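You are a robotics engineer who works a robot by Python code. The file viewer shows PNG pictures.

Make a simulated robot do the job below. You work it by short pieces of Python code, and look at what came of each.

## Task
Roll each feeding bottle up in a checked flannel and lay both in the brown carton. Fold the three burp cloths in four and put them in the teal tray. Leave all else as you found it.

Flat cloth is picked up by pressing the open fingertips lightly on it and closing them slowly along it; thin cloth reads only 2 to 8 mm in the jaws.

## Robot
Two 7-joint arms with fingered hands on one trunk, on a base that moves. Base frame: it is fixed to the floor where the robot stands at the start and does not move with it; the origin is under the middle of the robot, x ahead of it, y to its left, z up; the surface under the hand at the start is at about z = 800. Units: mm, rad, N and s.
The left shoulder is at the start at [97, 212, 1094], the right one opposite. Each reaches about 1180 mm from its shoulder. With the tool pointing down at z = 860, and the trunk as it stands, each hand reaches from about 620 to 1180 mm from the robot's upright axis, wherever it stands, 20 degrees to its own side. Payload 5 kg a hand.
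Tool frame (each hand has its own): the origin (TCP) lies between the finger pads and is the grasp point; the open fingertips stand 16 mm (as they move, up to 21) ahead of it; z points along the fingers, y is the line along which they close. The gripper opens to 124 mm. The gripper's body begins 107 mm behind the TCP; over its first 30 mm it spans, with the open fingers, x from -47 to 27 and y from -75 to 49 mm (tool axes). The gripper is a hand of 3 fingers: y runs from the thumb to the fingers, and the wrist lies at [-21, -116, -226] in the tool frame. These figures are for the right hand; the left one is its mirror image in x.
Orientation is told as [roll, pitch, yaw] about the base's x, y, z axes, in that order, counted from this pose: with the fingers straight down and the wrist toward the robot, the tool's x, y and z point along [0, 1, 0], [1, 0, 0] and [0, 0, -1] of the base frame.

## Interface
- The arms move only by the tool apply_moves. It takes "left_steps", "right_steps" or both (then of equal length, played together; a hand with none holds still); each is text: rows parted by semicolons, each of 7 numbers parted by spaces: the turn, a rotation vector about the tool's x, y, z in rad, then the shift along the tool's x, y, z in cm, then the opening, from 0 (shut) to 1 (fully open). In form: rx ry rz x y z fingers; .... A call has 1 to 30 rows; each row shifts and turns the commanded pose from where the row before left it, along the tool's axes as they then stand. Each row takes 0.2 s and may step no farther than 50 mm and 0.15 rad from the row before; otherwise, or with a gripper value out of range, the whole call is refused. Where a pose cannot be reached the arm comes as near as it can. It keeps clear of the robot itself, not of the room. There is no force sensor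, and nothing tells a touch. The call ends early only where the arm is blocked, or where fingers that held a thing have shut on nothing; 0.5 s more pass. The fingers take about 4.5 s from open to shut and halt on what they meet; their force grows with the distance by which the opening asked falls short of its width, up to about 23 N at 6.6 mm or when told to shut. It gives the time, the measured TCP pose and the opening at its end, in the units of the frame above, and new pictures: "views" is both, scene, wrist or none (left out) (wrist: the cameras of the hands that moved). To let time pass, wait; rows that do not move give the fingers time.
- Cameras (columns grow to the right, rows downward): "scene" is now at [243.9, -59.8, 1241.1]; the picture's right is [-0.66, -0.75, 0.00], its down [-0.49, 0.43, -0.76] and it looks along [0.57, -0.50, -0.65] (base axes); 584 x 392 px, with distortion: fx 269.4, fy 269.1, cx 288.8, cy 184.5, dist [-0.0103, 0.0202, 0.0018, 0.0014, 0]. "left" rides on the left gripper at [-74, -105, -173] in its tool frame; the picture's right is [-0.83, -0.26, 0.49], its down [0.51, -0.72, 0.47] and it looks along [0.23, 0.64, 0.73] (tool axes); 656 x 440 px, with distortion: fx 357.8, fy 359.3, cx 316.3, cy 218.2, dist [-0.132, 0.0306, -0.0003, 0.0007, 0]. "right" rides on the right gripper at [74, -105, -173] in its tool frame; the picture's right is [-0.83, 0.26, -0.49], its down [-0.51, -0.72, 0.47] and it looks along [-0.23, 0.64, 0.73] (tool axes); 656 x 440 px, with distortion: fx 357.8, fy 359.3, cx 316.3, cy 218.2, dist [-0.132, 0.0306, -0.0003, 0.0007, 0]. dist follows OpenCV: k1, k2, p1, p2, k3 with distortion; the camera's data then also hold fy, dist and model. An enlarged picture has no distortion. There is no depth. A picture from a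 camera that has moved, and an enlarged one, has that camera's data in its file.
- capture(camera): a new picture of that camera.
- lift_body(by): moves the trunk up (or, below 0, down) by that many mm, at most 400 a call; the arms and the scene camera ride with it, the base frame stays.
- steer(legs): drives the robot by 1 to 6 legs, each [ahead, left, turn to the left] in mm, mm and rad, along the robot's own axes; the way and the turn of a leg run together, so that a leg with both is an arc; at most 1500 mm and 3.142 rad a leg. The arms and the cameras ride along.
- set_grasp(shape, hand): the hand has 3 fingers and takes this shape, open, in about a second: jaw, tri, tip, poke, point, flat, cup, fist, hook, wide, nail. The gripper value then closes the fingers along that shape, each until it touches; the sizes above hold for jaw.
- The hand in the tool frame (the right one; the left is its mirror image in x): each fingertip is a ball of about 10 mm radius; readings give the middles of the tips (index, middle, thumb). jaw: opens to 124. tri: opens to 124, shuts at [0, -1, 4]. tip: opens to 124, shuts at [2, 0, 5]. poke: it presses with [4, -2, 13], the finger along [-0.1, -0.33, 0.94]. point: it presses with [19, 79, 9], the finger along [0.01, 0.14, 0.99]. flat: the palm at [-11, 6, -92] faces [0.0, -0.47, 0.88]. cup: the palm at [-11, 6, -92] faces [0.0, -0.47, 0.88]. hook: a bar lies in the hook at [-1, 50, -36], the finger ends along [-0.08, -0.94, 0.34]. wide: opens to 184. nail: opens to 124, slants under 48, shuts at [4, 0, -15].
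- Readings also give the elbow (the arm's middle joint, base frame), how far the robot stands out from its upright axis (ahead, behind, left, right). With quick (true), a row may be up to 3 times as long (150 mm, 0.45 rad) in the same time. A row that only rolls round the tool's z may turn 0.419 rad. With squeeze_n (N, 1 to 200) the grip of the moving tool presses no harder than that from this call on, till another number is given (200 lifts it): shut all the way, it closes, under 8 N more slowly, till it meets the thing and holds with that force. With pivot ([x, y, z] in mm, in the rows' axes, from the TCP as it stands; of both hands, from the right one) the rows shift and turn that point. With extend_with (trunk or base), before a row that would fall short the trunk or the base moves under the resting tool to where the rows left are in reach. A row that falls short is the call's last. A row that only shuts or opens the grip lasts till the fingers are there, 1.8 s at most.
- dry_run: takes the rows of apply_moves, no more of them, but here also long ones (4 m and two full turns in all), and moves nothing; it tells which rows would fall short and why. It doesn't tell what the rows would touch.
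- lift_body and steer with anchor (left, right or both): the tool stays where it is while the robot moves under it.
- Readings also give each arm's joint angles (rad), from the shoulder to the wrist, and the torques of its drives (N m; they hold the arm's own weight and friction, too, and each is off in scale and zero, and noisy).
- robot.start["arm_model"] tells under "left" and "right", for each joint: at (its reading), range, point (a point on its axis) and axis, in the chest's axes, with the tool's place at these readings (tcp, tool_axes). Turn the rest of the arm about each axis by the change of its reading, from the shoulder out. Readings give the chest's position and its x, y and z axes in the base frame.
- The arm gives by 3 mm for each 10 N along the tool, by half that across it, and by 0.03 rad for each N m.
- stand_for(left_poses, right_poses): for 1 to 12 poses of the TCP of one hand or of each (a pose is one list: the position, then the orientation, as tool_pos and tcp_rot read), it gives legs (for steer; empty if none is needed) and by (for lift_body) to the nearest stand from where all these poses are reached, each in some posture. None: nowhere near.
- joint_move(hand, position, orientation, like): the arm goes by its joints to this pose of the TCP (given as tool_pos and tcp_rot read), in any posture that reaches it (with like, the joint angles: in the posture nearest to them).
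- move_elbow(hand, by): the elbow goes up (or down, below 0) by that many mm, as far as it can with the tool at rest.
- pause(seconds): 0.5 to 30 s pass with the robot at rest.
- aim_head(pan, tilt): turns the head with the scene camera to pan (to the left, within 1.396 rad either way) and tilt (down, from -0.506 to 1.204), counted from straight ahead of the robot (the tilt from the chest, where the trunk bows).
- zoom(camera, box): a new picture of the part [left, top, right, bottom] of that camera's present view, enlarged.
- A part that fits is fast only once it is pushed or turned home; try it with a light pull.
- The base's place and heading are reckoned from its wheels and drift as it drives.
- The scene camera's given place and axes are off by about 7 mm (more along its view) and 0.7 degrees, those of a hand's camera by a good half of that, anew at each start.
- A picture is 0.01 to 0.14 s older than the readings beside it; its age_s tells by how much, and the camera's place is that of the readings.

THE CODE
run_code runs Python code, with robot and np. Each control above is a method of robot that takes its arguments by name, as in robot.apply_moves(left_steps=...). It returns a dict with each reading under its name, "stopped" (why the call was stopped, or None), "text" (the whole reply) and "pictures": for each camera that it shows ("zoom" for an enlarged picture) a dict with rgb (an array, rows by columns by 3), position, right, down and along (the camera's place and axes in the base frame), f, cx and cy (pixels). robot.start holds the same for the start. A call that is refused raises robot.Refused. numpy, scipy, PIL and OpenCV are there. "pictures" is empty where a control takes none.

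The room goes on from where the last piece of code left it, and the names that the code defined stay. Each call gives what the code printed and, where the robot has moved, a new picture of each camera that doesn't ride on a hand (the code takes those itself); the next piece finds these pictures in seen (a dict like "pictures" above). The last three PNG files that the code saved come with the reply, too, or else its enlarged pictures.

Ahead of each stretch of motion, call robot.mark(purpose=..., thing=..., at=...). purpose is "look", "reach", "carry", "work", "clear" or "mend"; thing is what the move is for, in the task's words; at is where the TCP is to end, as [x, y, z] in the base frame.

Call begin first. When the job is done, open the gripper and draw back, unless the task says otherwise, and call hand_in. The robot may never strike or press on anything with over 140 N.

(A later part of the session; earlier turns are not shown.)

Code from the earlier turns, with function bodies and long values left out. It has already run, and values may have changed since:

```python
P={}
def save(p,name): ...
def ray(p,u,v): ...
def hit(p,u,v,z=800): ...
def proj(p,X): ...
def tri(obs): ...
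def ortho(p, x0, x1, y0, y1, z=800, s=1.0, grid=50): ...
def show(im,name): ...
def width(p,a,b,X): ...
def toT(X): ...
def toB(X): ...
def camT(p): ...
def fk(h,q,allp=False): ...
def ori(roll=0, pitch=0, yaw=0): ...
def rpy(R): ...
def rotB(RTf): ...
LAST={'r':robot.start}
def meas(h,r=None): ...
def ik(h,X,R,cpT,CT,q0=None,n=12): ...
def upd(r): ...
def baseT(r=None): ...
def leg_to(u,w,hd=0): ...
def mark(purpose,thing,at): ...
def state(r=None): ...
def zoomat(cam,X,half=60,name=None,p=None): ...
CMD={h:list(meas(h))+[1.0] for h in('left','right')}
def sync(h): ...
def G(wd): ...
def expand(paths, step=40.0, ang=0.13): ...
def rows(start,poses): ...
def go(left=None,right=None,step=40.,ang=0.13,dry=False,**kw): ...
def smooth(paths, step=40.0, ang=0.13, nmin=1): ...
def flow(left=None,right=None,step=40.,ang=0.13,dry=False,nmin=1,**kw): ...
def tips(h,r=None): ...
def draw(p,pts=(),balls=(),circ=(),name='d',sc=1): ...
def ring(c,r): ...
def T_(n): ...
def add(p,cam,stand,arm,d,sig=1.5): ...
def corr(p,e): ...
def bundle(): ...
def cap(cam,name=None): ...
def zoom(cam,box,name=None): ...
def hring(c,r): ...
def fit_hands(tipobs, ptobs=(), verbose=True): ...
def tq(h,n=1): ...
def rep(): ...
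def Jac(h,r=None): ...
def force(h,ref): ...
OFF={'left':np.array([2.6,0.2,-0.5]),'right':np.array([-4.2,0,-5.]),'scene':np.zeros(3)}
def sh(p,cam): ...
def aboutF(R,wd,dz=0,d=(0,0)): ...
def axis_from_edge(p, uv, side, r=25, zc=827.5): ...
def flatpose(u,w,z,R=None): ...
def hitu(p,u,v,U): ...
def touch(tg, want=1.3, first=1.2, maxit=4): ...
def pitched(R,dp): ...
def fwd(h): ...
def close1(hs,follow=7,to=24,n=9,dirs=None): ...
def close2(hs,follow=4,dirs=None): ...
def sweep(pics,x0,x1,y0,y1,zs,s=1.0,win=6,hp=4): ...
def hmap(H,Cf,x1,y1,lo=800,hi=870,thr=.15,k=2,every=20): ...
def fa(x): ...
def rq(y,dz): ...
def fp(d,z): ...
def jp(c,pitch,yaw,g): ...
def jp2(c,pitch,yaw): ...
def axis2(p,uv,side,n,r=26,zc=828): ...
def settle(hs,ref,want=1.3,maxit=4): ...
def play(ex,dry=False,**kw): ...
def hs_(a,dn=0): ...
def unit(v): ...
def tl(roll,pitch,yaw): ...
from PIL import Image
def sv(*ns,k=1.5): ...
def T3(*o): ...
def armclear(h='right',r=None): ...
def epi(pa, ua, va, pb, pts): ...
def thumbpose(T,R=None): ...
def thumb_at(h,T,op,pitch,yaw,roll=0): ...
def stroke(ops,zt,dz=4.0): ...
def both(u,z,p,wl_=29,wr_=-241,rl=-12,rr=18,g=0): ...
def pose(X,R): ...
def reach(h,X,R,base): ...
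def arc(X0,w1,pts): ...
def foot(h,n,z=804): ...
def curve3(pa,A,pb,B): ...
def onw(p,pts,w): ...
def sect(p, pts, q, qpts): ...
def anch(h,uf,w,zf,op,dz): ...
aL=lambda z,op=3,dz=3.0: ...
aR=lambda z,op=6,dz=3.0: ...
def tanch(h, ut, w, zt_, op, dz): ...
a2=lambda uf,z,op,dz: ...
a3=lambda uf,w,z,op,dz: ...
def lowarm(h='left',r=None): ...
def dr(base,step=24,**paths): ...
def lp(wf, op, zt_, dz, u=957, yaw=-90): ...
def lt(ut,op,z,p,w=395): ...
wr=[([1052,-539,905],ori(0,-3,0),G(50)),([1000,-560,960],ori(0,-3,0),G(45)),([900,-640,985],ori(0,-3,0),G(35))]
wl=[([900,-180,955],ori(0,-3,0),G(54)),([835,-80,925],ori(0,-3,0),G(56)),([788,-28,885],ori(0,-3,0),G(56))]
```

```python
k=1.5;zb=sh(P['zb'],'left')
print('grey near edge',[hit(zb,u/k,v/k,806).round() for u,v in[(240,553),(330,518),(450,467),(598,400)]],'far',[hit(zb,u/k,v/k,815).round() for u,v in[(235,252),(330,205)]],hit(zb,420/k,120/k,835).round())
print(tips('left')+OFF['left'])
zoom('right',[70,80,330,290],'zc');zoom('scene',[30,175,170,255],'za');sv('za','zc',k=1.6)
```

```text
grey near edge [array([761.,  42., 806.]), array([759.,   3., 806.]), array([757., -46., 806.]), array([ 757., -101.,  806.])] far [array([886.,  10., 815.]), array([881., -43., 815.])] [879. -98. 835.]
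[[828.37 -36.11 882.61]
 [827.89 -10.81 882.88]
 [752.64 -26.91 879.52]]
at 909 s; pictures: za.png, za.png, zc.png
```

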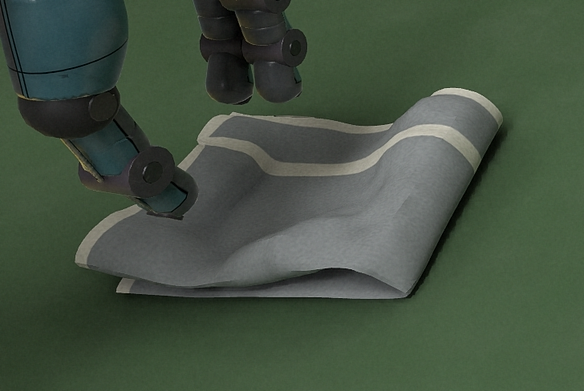

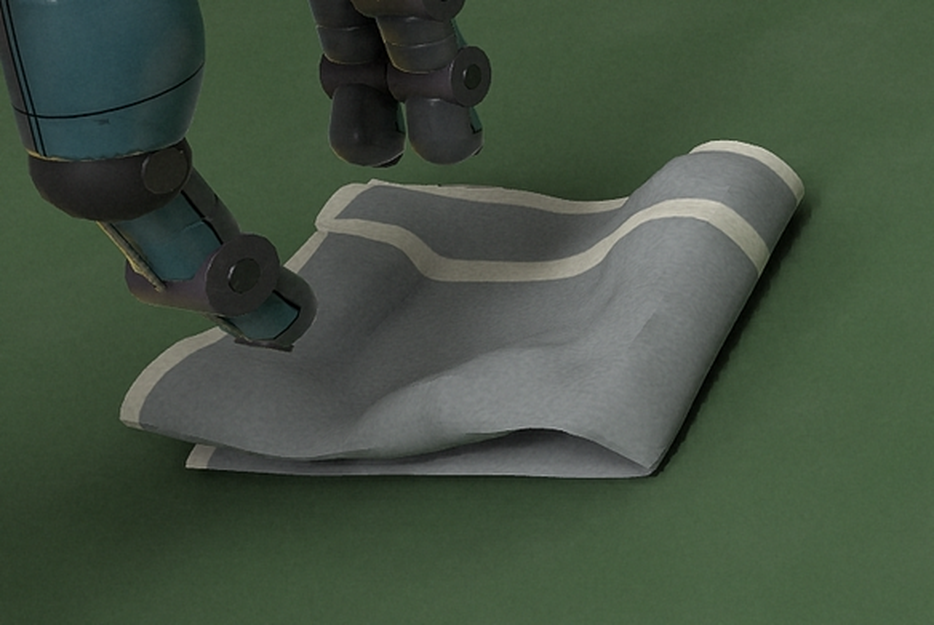

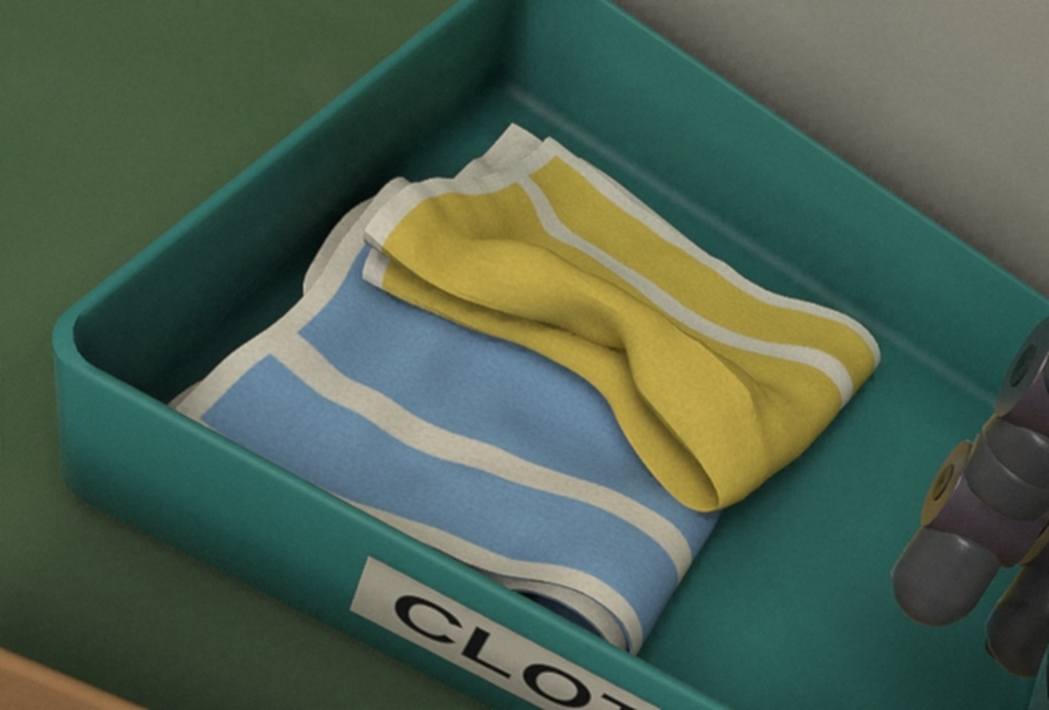

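```python
mark('work','folded grey burp cloth, folded side',[778,-28,815])
ref=LAST['r'];RL=ori(0,-2.3,0)
go(left=[([778.5,-29,850],RL,G(61),2),([778.5,-29,826],RL,G(61),2),([778.5,-29,817],RL,None,1),([778.5,-29,811.5],RL,None,2)],squeeze_n=20)
print(LAST['r']['left_fingertips'],tips('left'),force('left',ref),lowarm())
zoom('left',[200,150,580,440],'zb');zoom('scene',[30,175,170,255],'za');sv('za','zb',k=1.5)
```

```text
left at [778.6 -28.3 814.9] [-0.1 -2.  -0.1] err [0.1 0.7 3.4] grip 60.6
[[-9.9, 40.5, 5.8], [15.6, 40.7, 5.3], [-0.8, -41.7, 3.3]] [[819.26 -38.23 810.54]
 [819.48 -12.73 811.  ]
 [737.03 -29.01 810.14]] (array([2.1, 0. , 2.7]), np.float64(4.5)) (152, array([ 293.,  244., 1095.]))
at 911 s; pictures: scene, za.png, za.png, zb.png
```

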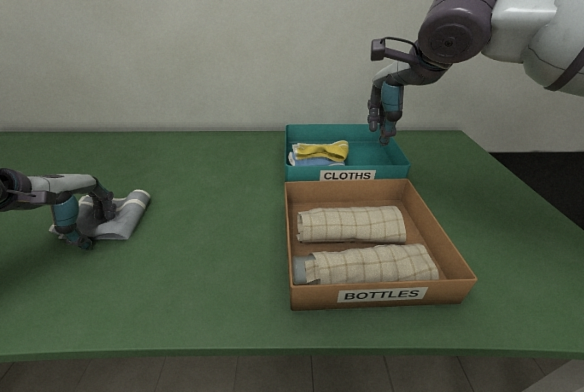

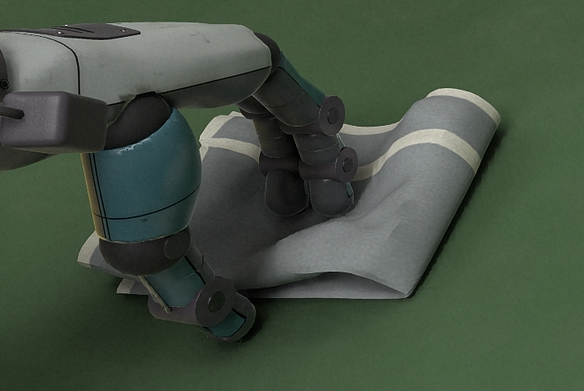

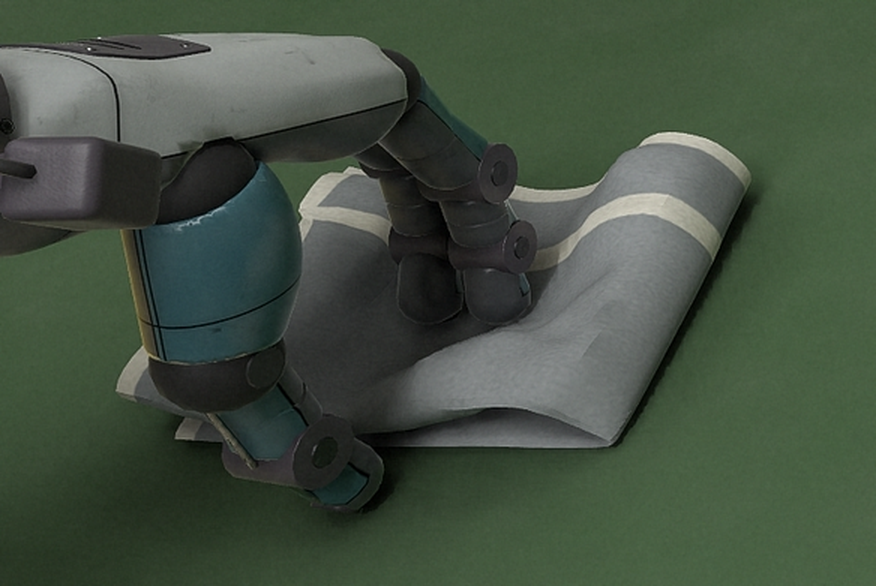

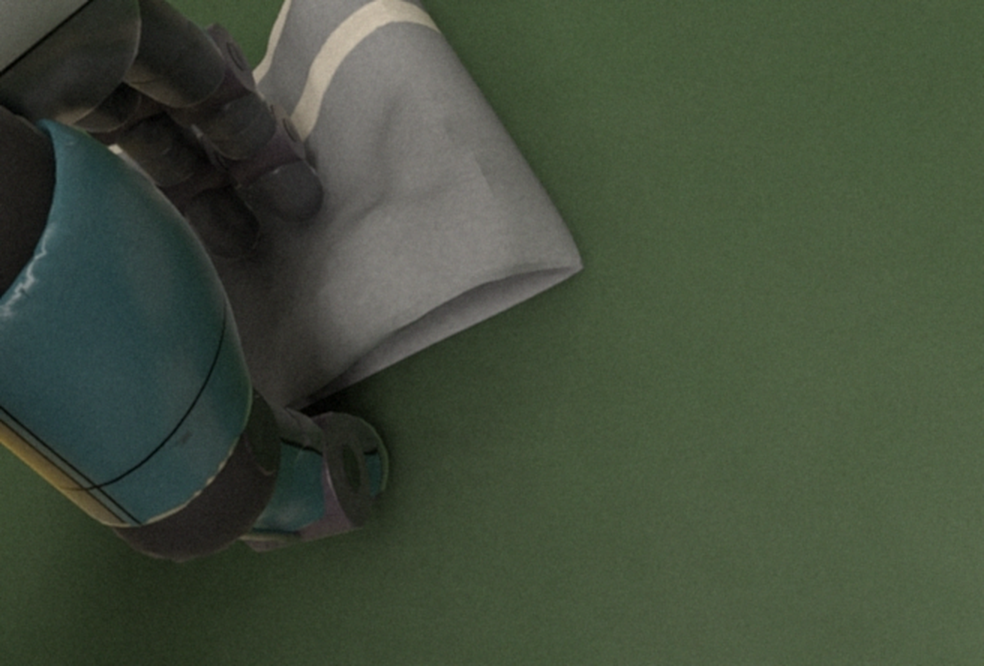

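```python
go(left=[([779,-29,810.6],ori(0,-3.0,0),G(61),1)],squeeze_n=20)
print(LAST['r']['left_fingertips'],tips('left'),force('left',ref))
go(left=[([798,-29,809.0],ori(0,-5.2,0),G(30),11)],squeeze_n=20)
print(LAST['r']['left_fingertips'],tips('left'),force('left',ref))
zoom('left',[200,150,580,440],'zb');zoom('scene',[30,175,170,255],'za');sv('za','zb',k=1.5)
```

```text
left at [779.  -28.3 815.3] [-0.1 -2.8 -0.2] err [0.  0.7 4.7] grip 60.9
[[-9.9, 40.5, 5.8], [15.2, 40.4, 5.0], [-0.8, -41.7, 3.3]] [[819.73 -38.38 811.5 ]
 [819.68 -13.28 812.27]
 [737.54 -29.   809.96]] (array([1.2, 0.2, 6.1]), np.float64(7.1))
left at [799.1 -28.6 813.8] [-0.1 -4.9 -0.1] err [1.1 0.4 4.8] grip 29.0
[[-9.7, 24.3, 4.5], [14.3, 24.2, 4.3], [0.5, -19.3, 1.7]] [[823.63 -38.34 811.4 ]
 [823.55 -14.34 811.54]
 [779.97 -28.07 810.47]] (array([ 6.5, -1.1,  4.1]), np.float64(9.5))
at 915 s; pictures: scene, za.png, za.png, zb.png
```

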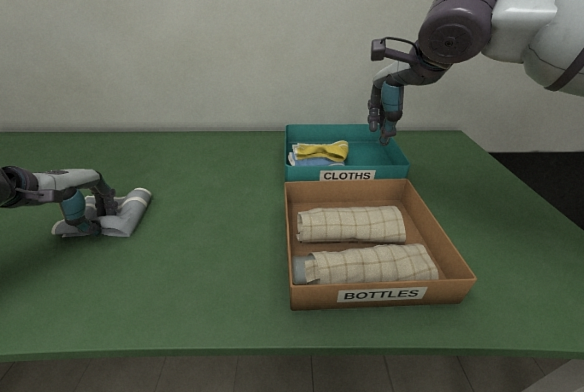

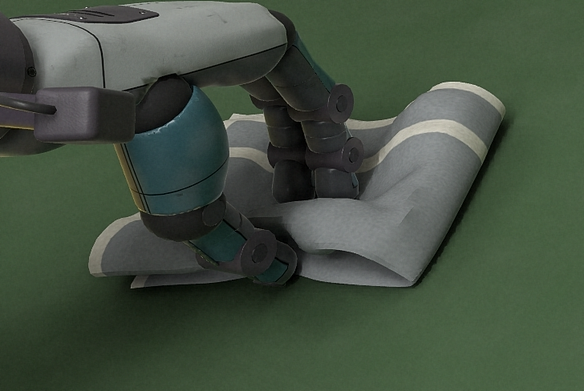

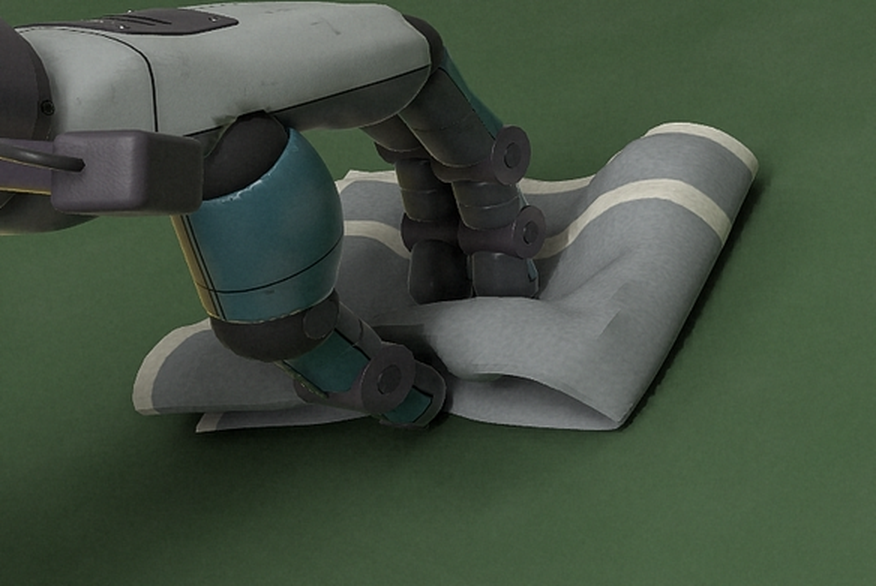

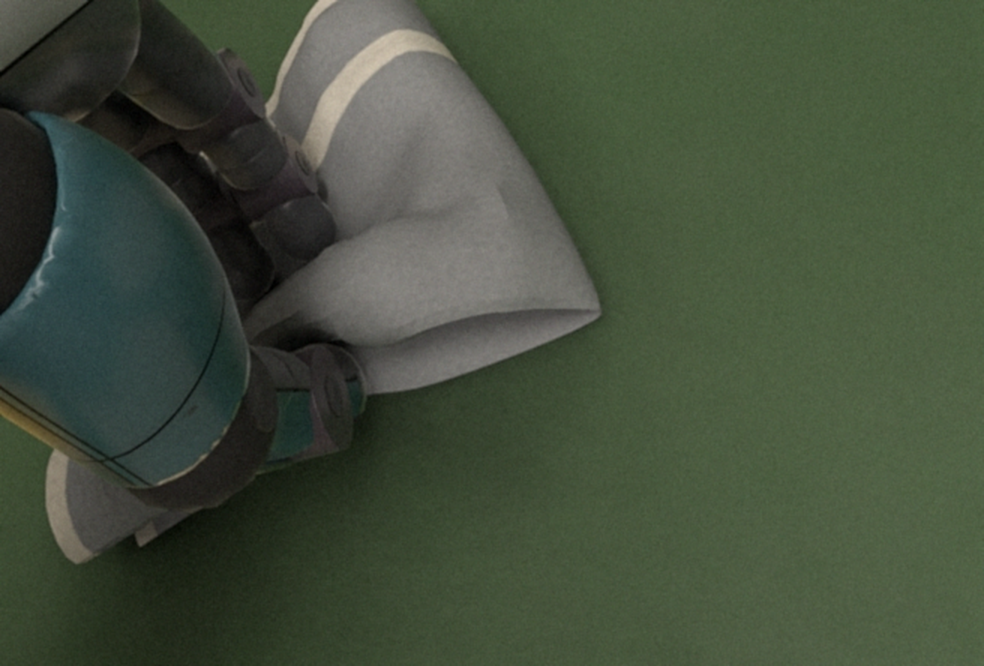

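```python
go(left=[([799,-29,808.8],ori(0,-4.0,0),G(28),1),([809,-29,808.8],ori(0,-5.5,0),0,8),([809,-29,810],None,0,2)],squeeze_n=18)
print(LAST['r']['left_fingertips'],tips('left'),force('left',ref))
mark('carry','folded grey burp cloth',[815,-29,870])
go(left=[([809,-29,815],None,0,2),([815,-29,870],ori(0,-8,0),0,7)],squeeze_n=16)
print(LAST['r']['left_fingertips'])
zoom('left',[200,150,580,440],'zb');zoom('scene',[20,150,170,255],'za');sv('za','zb',k=1.5)
```

```text
left at [808.6 -28.1 813.3] [ 0.  -5.5 -0.2] err [-0.4  0.9  3.3] grip 9.6
[[-8.9, 11.4, 4.8], [15.6, 10.5, 4.1], [-1.1, -10.0, 1.5]] [[820.4  -37.06 809.61]
 [819.52 -12.56 810.23]
 [798.81 -29.19 810.85]] (array([ 0.6, -0.6,  2.9]), np.float64(3.5))
left at [815.8 -28.  870.5] [-0.  -8.  -0.3] err [0.8 1.  0.5] grip 5.8
[[-7.6, 10.8, 4.1], [14.9, 8.2, 2.6], [-1.0, -9.2, 2.3]]
at 920 s; pictures: scene, za.png, za.png, zb.png
```

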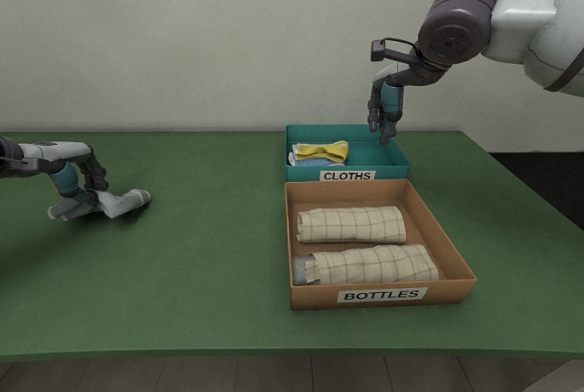

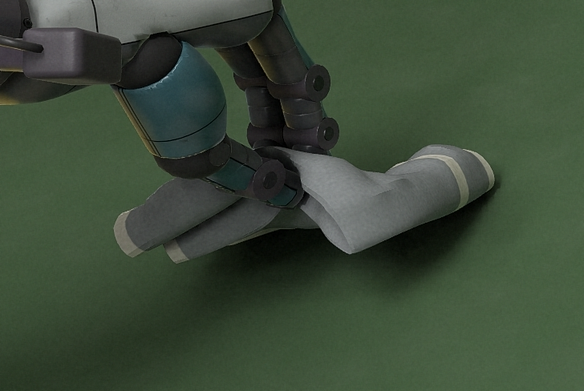

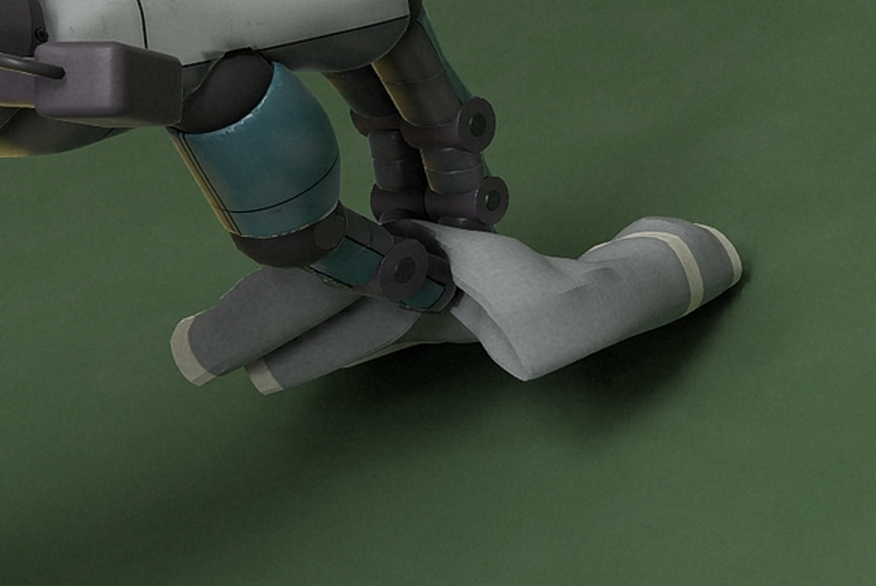

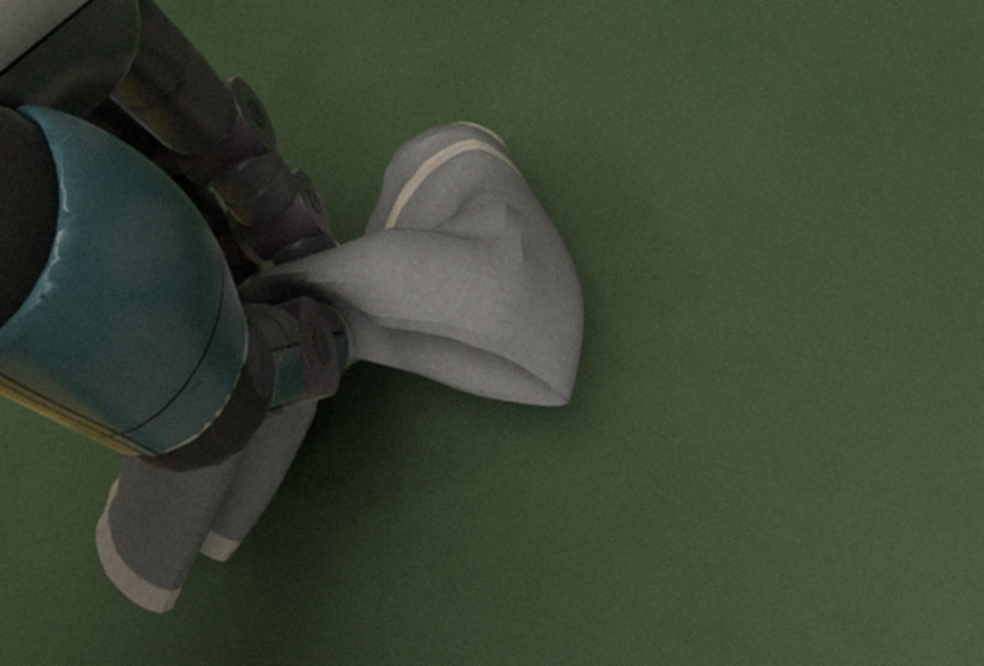

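```python
print(CMD)
print(baseT() if callable(baseT) else baseT)
```

```text
{'left': [array([815., -29., 870.]), array([[ 0.  ,  0.99,  0.14],
       [ 1.  ,  0.  ,  0.  ],
       [ 0.  ,  0.14, -0.99]]), 0.0], 'right': [array([ 900., -640.,  985.]), array([[ 0.  ,  1.  ,  0.05],
       [ 1.  ,  0.  ,  0.  ],
       [ 0.  ,  0.05, -1.  ]]), np.float64(0.28225806451612906)]}
(array([  95.36, -439.44]), np.float64(-0.01440283898945166))
at 920 s; pictures: none, as the robot has not moved
```

```python
p=cap('scene','s');l=cap('left','l');r=cap('right','r')
sv('s','l','r',k=1.5)
print(state() if 'state' in globals() else '')
print(armclear('left'),armclear('right'),lowarm('left'),lowarm('right'))
```

```text
left [815.8 -28.  870.5] [-0.  -8.  -0.3] grip 5.8 jaw q [ 2.35  1.44 -1.78  2.1   0.99 -0.94  0.88] elbow [ 303.  241. 1103.]
right [ 900.  -639.9  986.2] [ 0.  -3.1  0. ] grip 34.5 jaw q [ 2.5   0.91 -1.72  1.91  1.17 -1.22  1.09] elbow [  498. -1008.  1188.]
t 919.8 base (array([  95.36, -439.44]), np.float64(-0.01440283898945166)) chest [ 179. -439. 1107.]
None
([399, 485], array([ 303.,  241., 1103.]), array([ 669.,   -6., 1078.])) ([237, 301], array([  498., -1008.,  1188.]), array([ 772., -661., 1206.])) (189, array([ 303.,  241., 1103.])) (301, array([  498., -1008.,  1188.]))
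at 920 s; pictures: s.png, l.png, r.png
```

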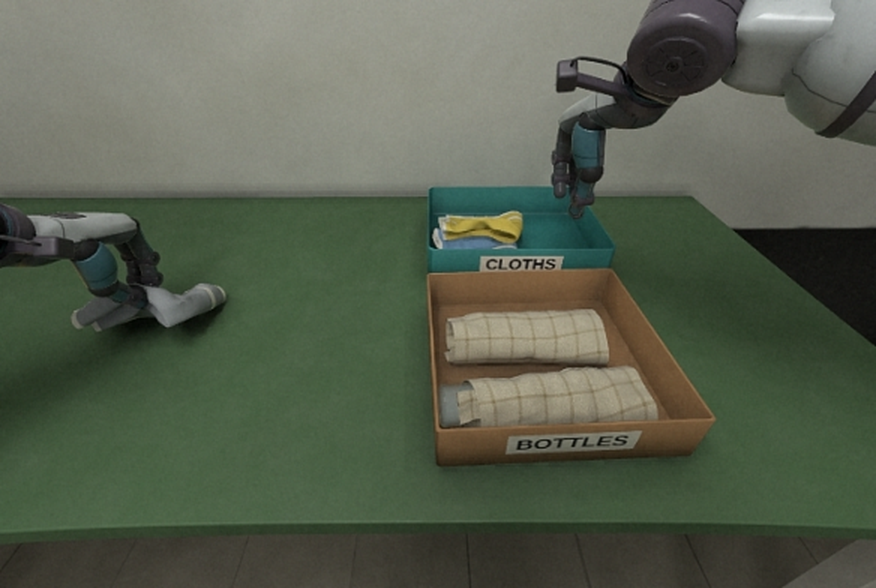

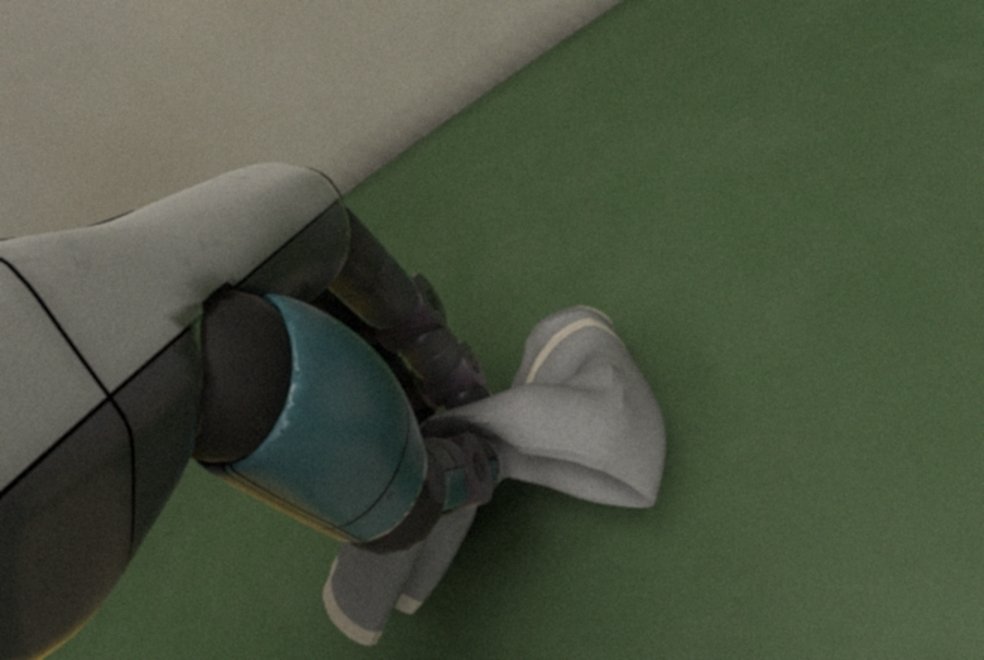

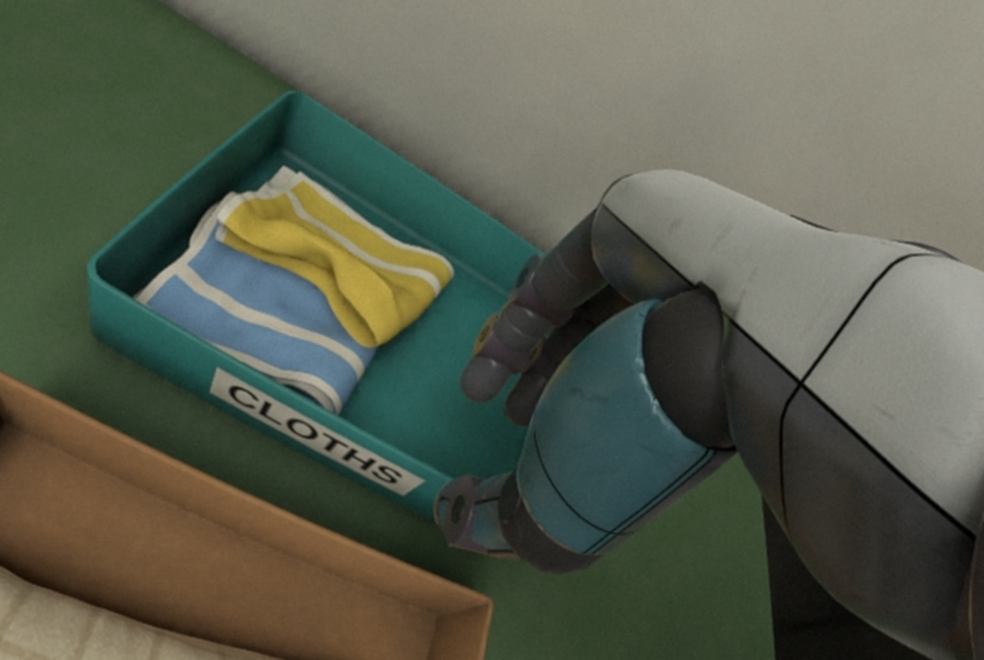

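```python
b=baseT()[0]
for yaw in (-90,-80):
  for uc in (1057,1035):
    L=[([830,-60,1010],ori(0,-12,-5)),([950,-400,1030],ori(0,-20,-55)),([uc,-700,1000],ori(0,-25,yaw)),([uc,-700,930],ori(0,-25,yaw)),([uc,-630,840],ori(0,-25,yaw)),([uc,-645,822],ori(0,-15,yaw))]
    Rr=[([860,-760,1020],ori(0,-3,10)),([800,-900,1020],ori(0,-3,30))]+[([800,-900,1020],ori(0,-3,30))]*4
    print(yaw,uc,dr(b,step=45,left=L,right=Rr))
print(robot.start['arm_model']['left'])
```

```text
-90 1057 every row is in reach
-90 1035 every row is in reach
-80 1057 every row is in reach
-80 1035 every row is in reach
{'at': [2.2232, 0.61121, -1.32924, 2.05652, 1.07163, -1.68093, 1.3528], 'range': [[-1.15192, 2.96706], [-0.40143, 2.56563], [-2.56563, 2.56563], [0.03491, 2.51327], [-2.86234, 2.86234], [-2.00713, 2.00713], [-3.00197, 3.00197]], 'point': [[20.0, 127.9, 0.0], [20.0, 211.7, 0.0], [113.4, 294.1, 71.4], [342.0, 457.7, 256.9], [361.9, 325.3, 314.7], [349.7, 33.7, 385.3], [402.1, 33.8, 368.8]], 'axis': [[0.0, -1.0, 0.0], [-0.6072, 0.0, 0.7946], [-0.6507, -0.5738, -0.4972], [0.6986, -0.1959, -0.6882], [0.0407, 0.9711, -0.2351], [-0.2928, -0.2133, -0.9321], [-0.954, -0.0006, 0.2998]], 'slides': [False, False, False, False, False, False, False], 'tcp': [575.0, 12.6, 269.1], 'tool_axes': [[0.0004, 1.0, 0.003], [0.8136, -0.002, 0.5814], [0.5814, 0.0022, -0.8136]]}
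at 920 s; pictures: scene
```

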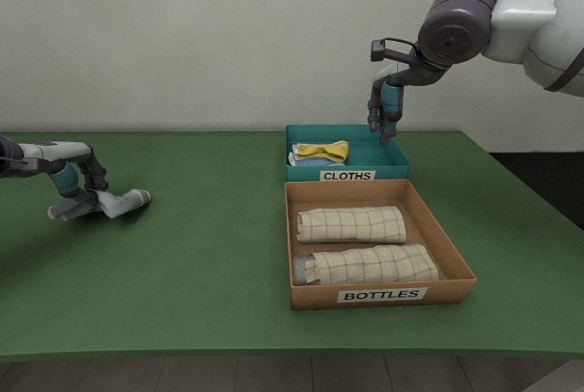

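```python
mark('carry','grey burp cloth',[1057,-690,1010])
L=[([835,-35,960],ori(0,-10,-2),None),([880,-170,1035],ori(0,-14,-25),None),([990,-480,1040],ori(0,-18,-65),None),([1055,-670,1020],ori(0,-20,-90),None)]
Rr=[([880,-700,1010],ori(0,-3,5),None),([830,-820,1025],ori(0,-3,18),None),([800,-890,1020],ori(0,-3,28),None),([800,-900,1020],ori(0,-3,30),None)]
r=flow(left=L,right=Rr,step=32,ang=0.10,squeeze_n=16)
state();print(armclear('left'),armclear('right'),lowarm('left'))
p=cap('scene','s');l=cap('left','l');r=cap('right','r');z=zoom('scene',[250,60,450,194],'z')
sv('l','r','z',k=1.5)
```

```text
left at [1054.9 -669.1 1020.4] [ -0.  -20.  -89.8] err [-0.1  0.9  0.4] grip 5.5
right at [ 799.9 -900.8 1019.7] [ 0.1 -2.9 30.1] err [-0.1 -0.8 -0.3] grip 34.5
left [1054.9 -669.1 1020.4] [ -0.  -20.  -89.8] grip 5.5 jaw q [ 2.26 -0.11 -1.26  0.34  2.21 -1.28 -1.18] elbow [ 668. -322. 1133.]
right [ 799.9 -900.8 1019.7] [ 0.1 -2.9 30.1] grip 34.5 jaw q [ 2.51  1.41 -1.62  1.81  1.77 -1.13 -0.13] elbow [  294. -1119.  1127.]
t 926.2 base (array([  95.36, -439.44]), np.float64(-0.01440283898945166)) chest [ 180. -438. 1105.]
([192, 209], array([ 668., -322., 1133.]), array([1075., -483., 1193.])) ([351, 435], array([  294., -1119.,  1127.]), array([ 701., -983., 1239.])) (261, array([ 668., -322., 1133.]))
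at 928 s; pictures: scene, l.png, r.png, z.png
```

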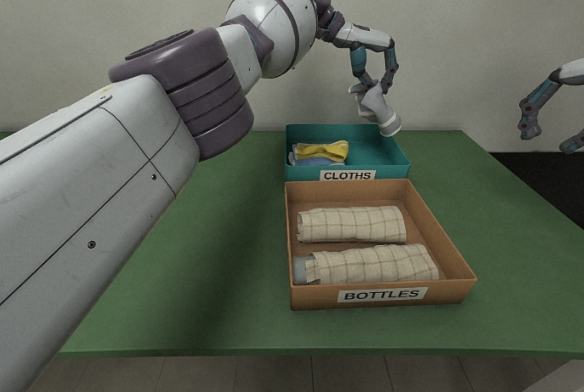

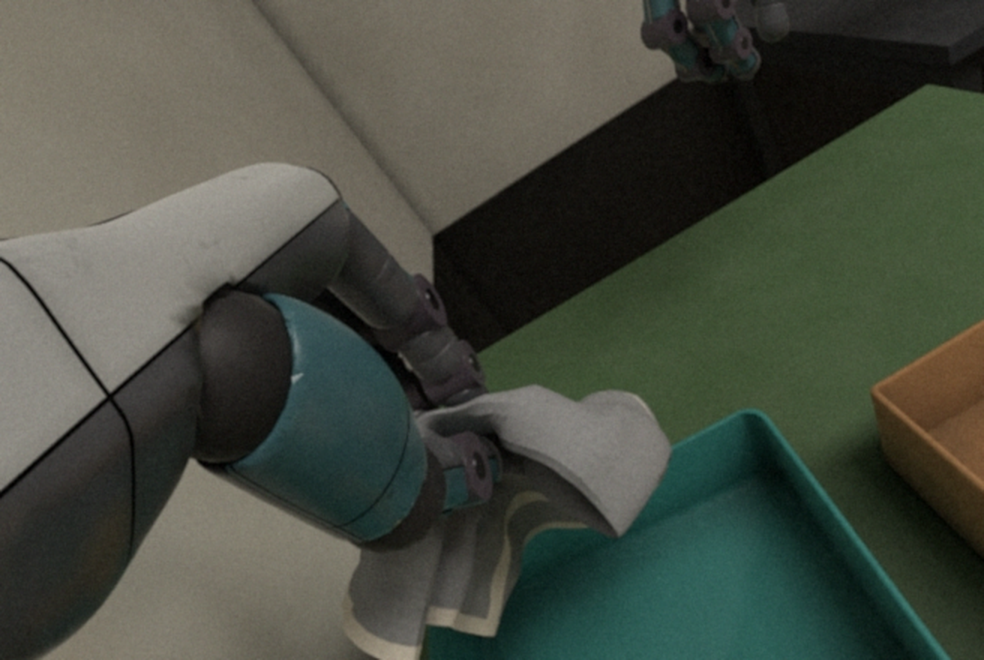

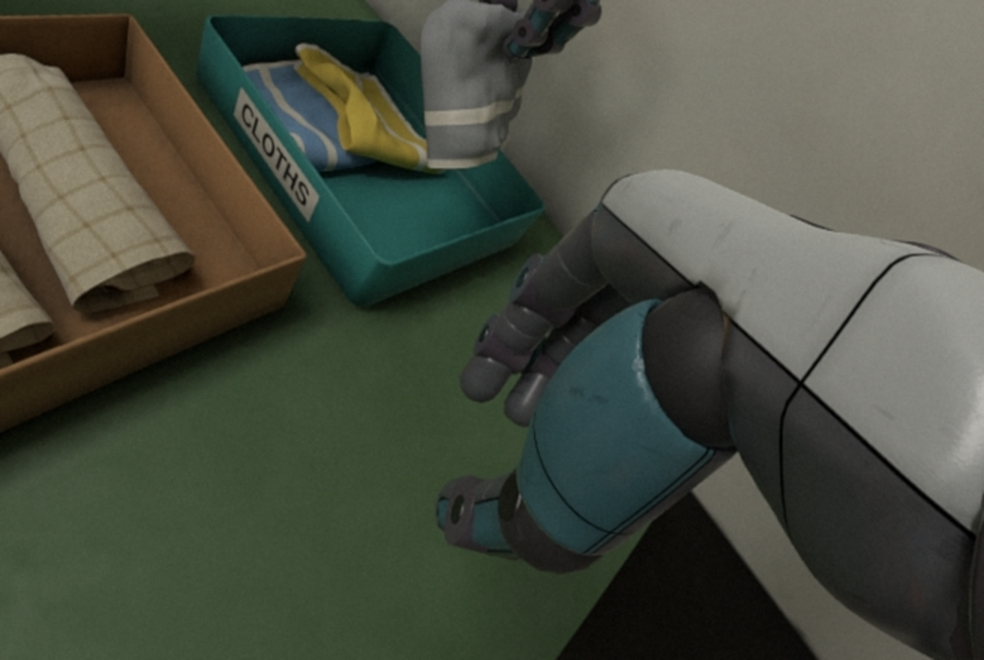

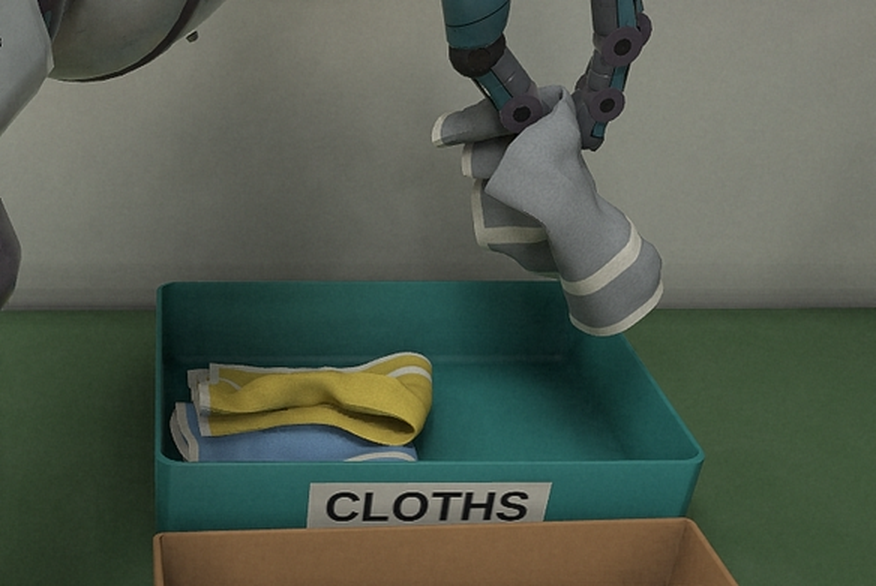

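```python
z=zoom('scene',[330,65,420,145],'z');lz=zoom('left',[200,240,480,440],'lz');rz=zoom('right',[240,0,400,130],'rz')
sv('z','lz','rz',k=1.5);print(k,[P[n]['rgb'].shape for n in('z','lz','rz')])
```

```text
1.5 [(391, 584, 3), (444, 656, 3), (444, 656, 3)]
at 928 s; pictures: z.png, lz.png, rz.png
```

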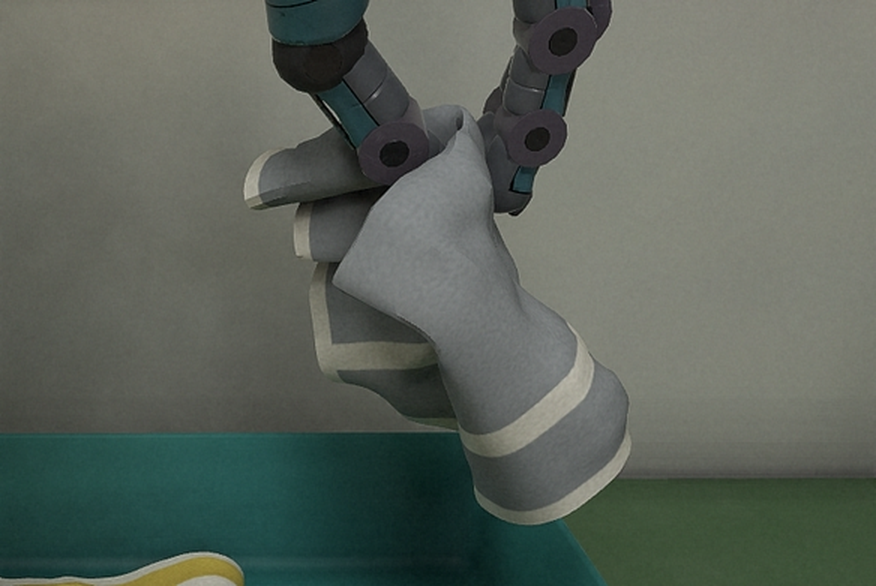

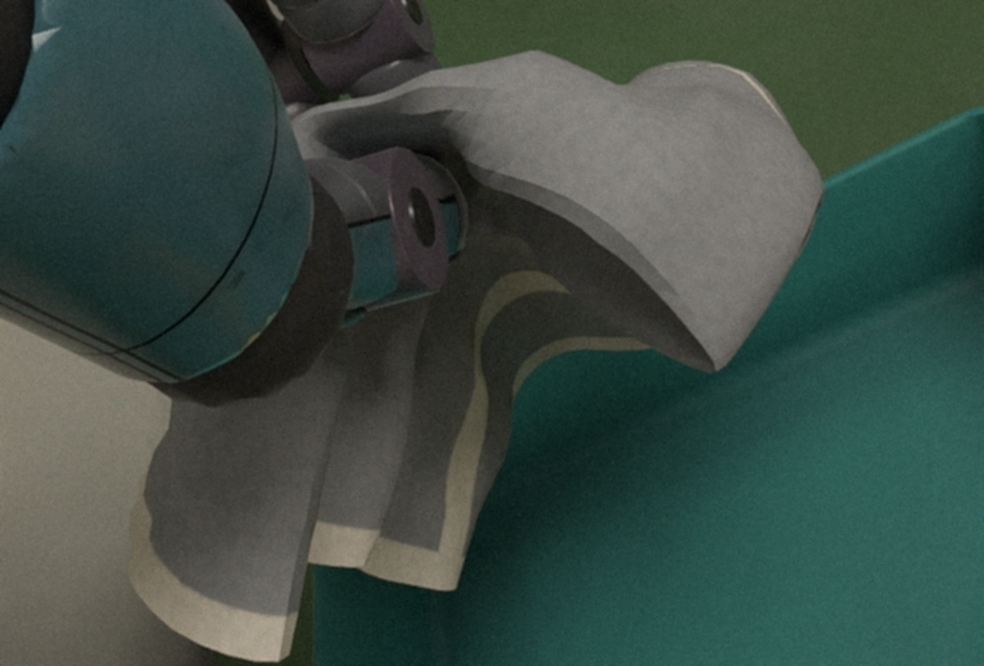

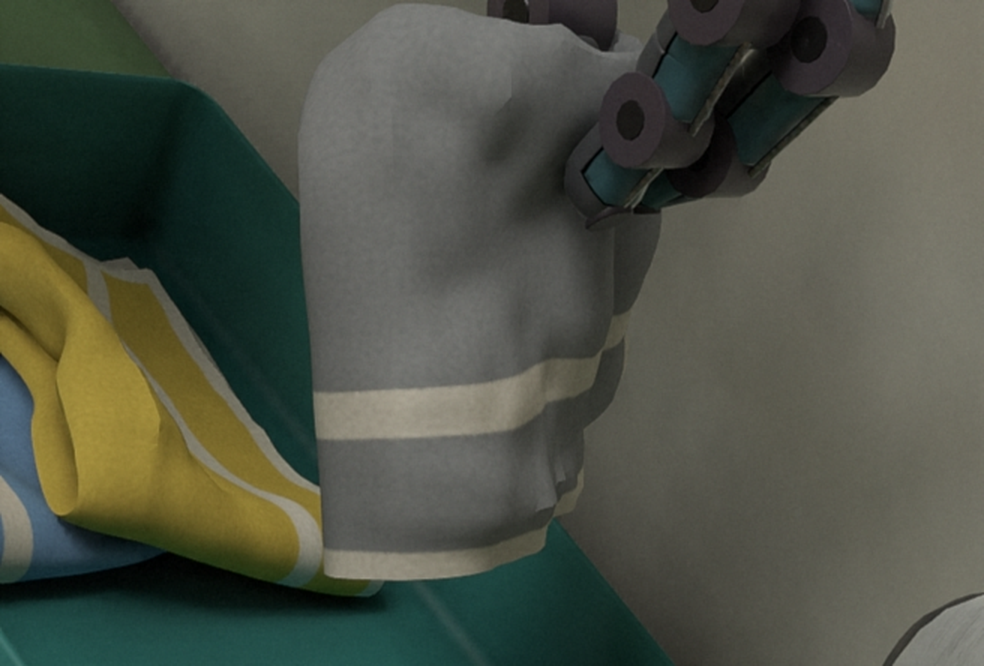

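```python
zs=P['z'];lz=sh(P['lz'],'left');rz=sh(P['rz'],'right')
print('spine tube corner',T3((zs,334,282),(lz,715,372)))
print('top tube open corner',T3((zs,250,208),(lz,285,660)))
print('bottom stripe corner',T3((zs,328,378),(lz,455,588)))
print('spine hem',T3((zs,520,522),(rz,325,575)))
print('spine stripe',T3((zs,490,452),(rz,315,437)))
print('hem right',T3((zs,630,440),(rz,530,550)))
print(tips('left') )
```

```text
spine tube corner (array([1015.45, -619.  ,  998.63]), [2.2, 2.2])
top tube open corner (array([1096.43, -606.38,  996.84]), [2.3, 2.3])
bottom stripe corner (array([1102.57, -647.66,  927.77]), [2.4, 2.4])
spine hem (array([1001.47, -698.88,  914.26]), [2.8, 2.8])
spine stripe (array([ 994.71, -679.59,  944.64]), [2.6, 2.6])
hem right (array([1019.25, -735.04,  947.05]), [6.2, 6.2])
[[1046.12 -681.76 1019.57]
 [1069.81 -677.63 1020.76]
 [1053.85 -661.23 1015.09]]
at 928 s; pictures: none, as the robot has not moved
```

```python
mark('carry','grey burp cloth',[1058,-635,880])
r=flow(left=[([1058,-674,960],ori(0,-23,-90),None),([1058,-672,915],ori(0,-25,-90),None),([1058,-640,885],ori(0,-25,-90),None)],step=16,squeeze_n=16)
state();print(armclear('left'),lowarm('left'))
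z=zoom('scene',[275,95,425,196],'z');lz=cap('left','lz');rz=zoom('right',[130,0,400,200],'rz')
sv('z','lz','rz',k=1.5)
```

```text
left at [1058.5 -639.8  885. ] [  0.  -25.2 -90.1] err [ 0.5  0.2 -0. ] grip 5.5
left [1058.5 -639.8  885. ] [  0.  -25.2 -90.1] grip 5.5 jaw q [ 2.06  0.01 -1.27  0.51  2.27 -1.16 -1.31] elbow [ 674. -262. 1040.]
right [ 800.  -901.3 1019.3] [ 0.1 -2.9 30.1] grip 34.5 jaw q [ 2.51  1.41 -1.62  1.81  1.77 -1.13 -0.13] elbow [  294. -1119.  1127.]
t 930.0 base (array([  95.36, -439.44]), np.float64(-0.01440283898945166)) chest [ 180. -439. 1105.]
([84, 80], array([ 674., -262., 1040.]), array([1080., -439., 1040.])) (147, array([ 674., -262., 1040.]))
at 930 s; pictures: scene, z.png, lz.png, rz.png
```

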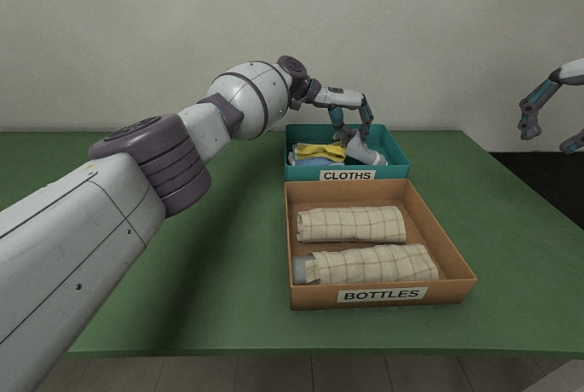

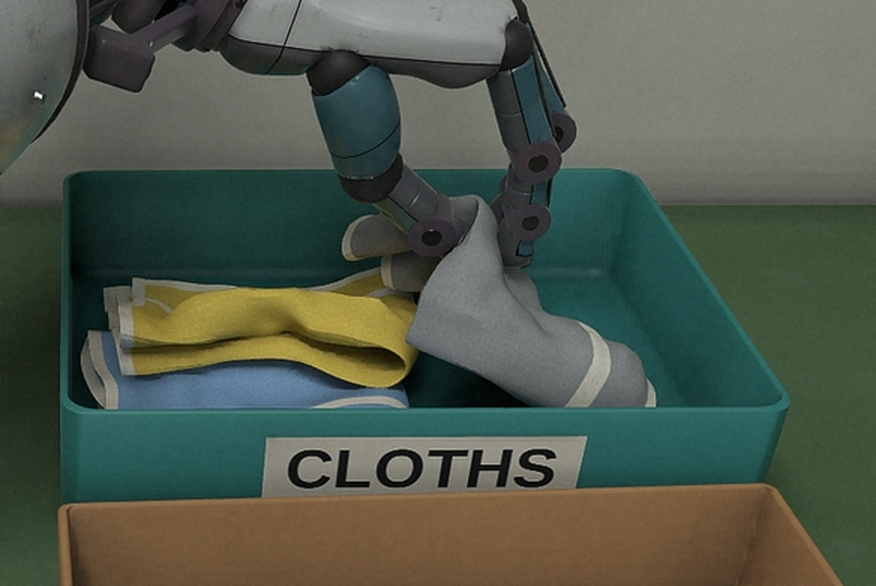

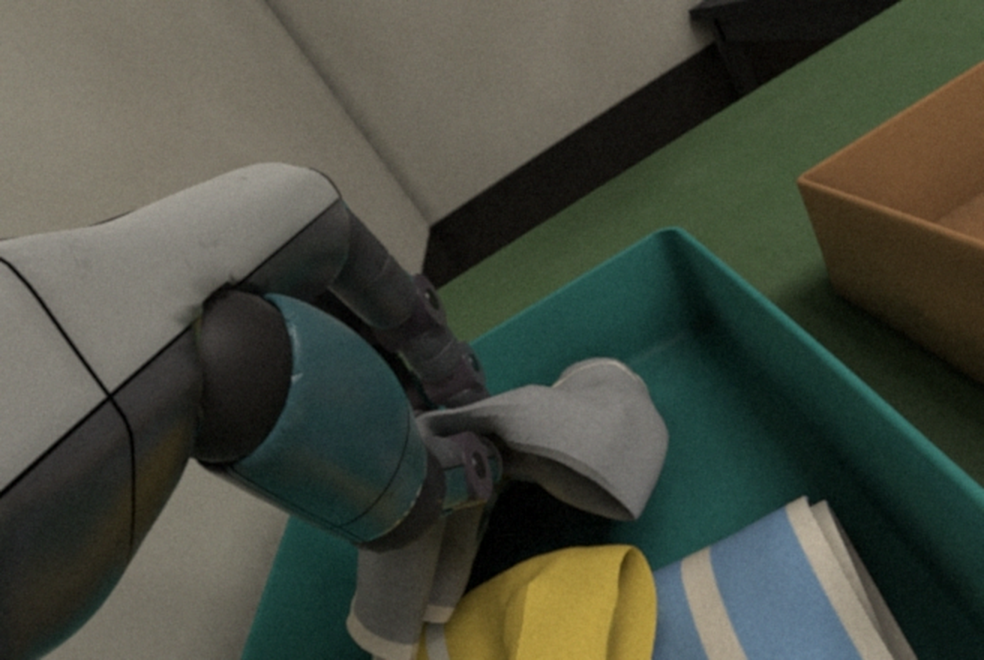

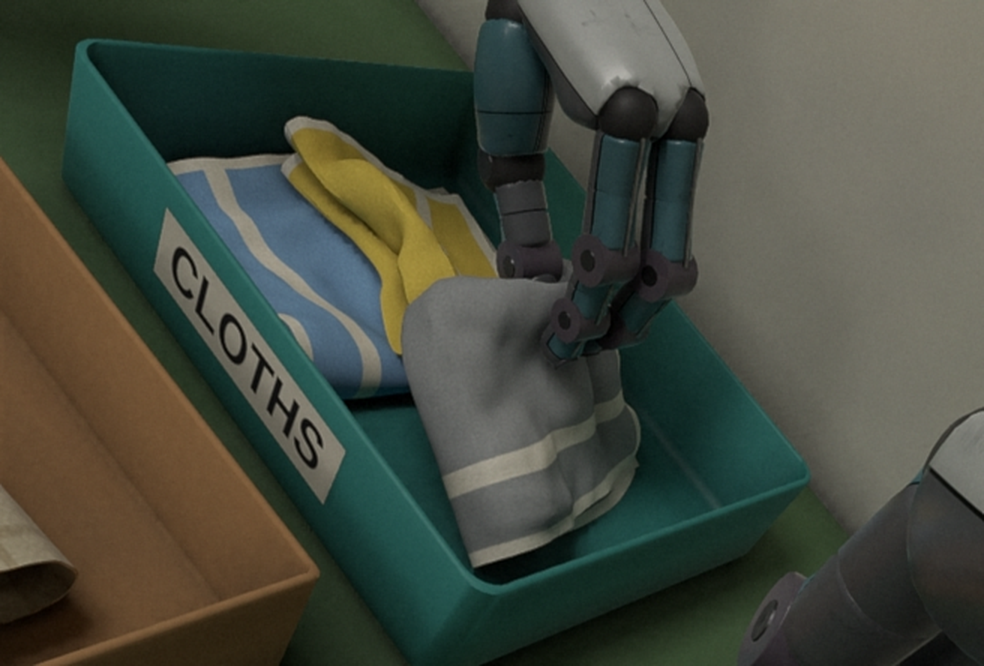

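```python
rz=zoom('right',[255,70,345,180],'rz');sv('rz',k=1.5)
rr=sh(P['rz'],'right')
o=ortho(sh(cap('right'),'right'),930,1190,-760,-430,z=812,s=2.5);Image.fromarray(o).save('/tmp/o.png')
```

```text
at 930 s; pictures: rz.png, rz.png, o.png
```

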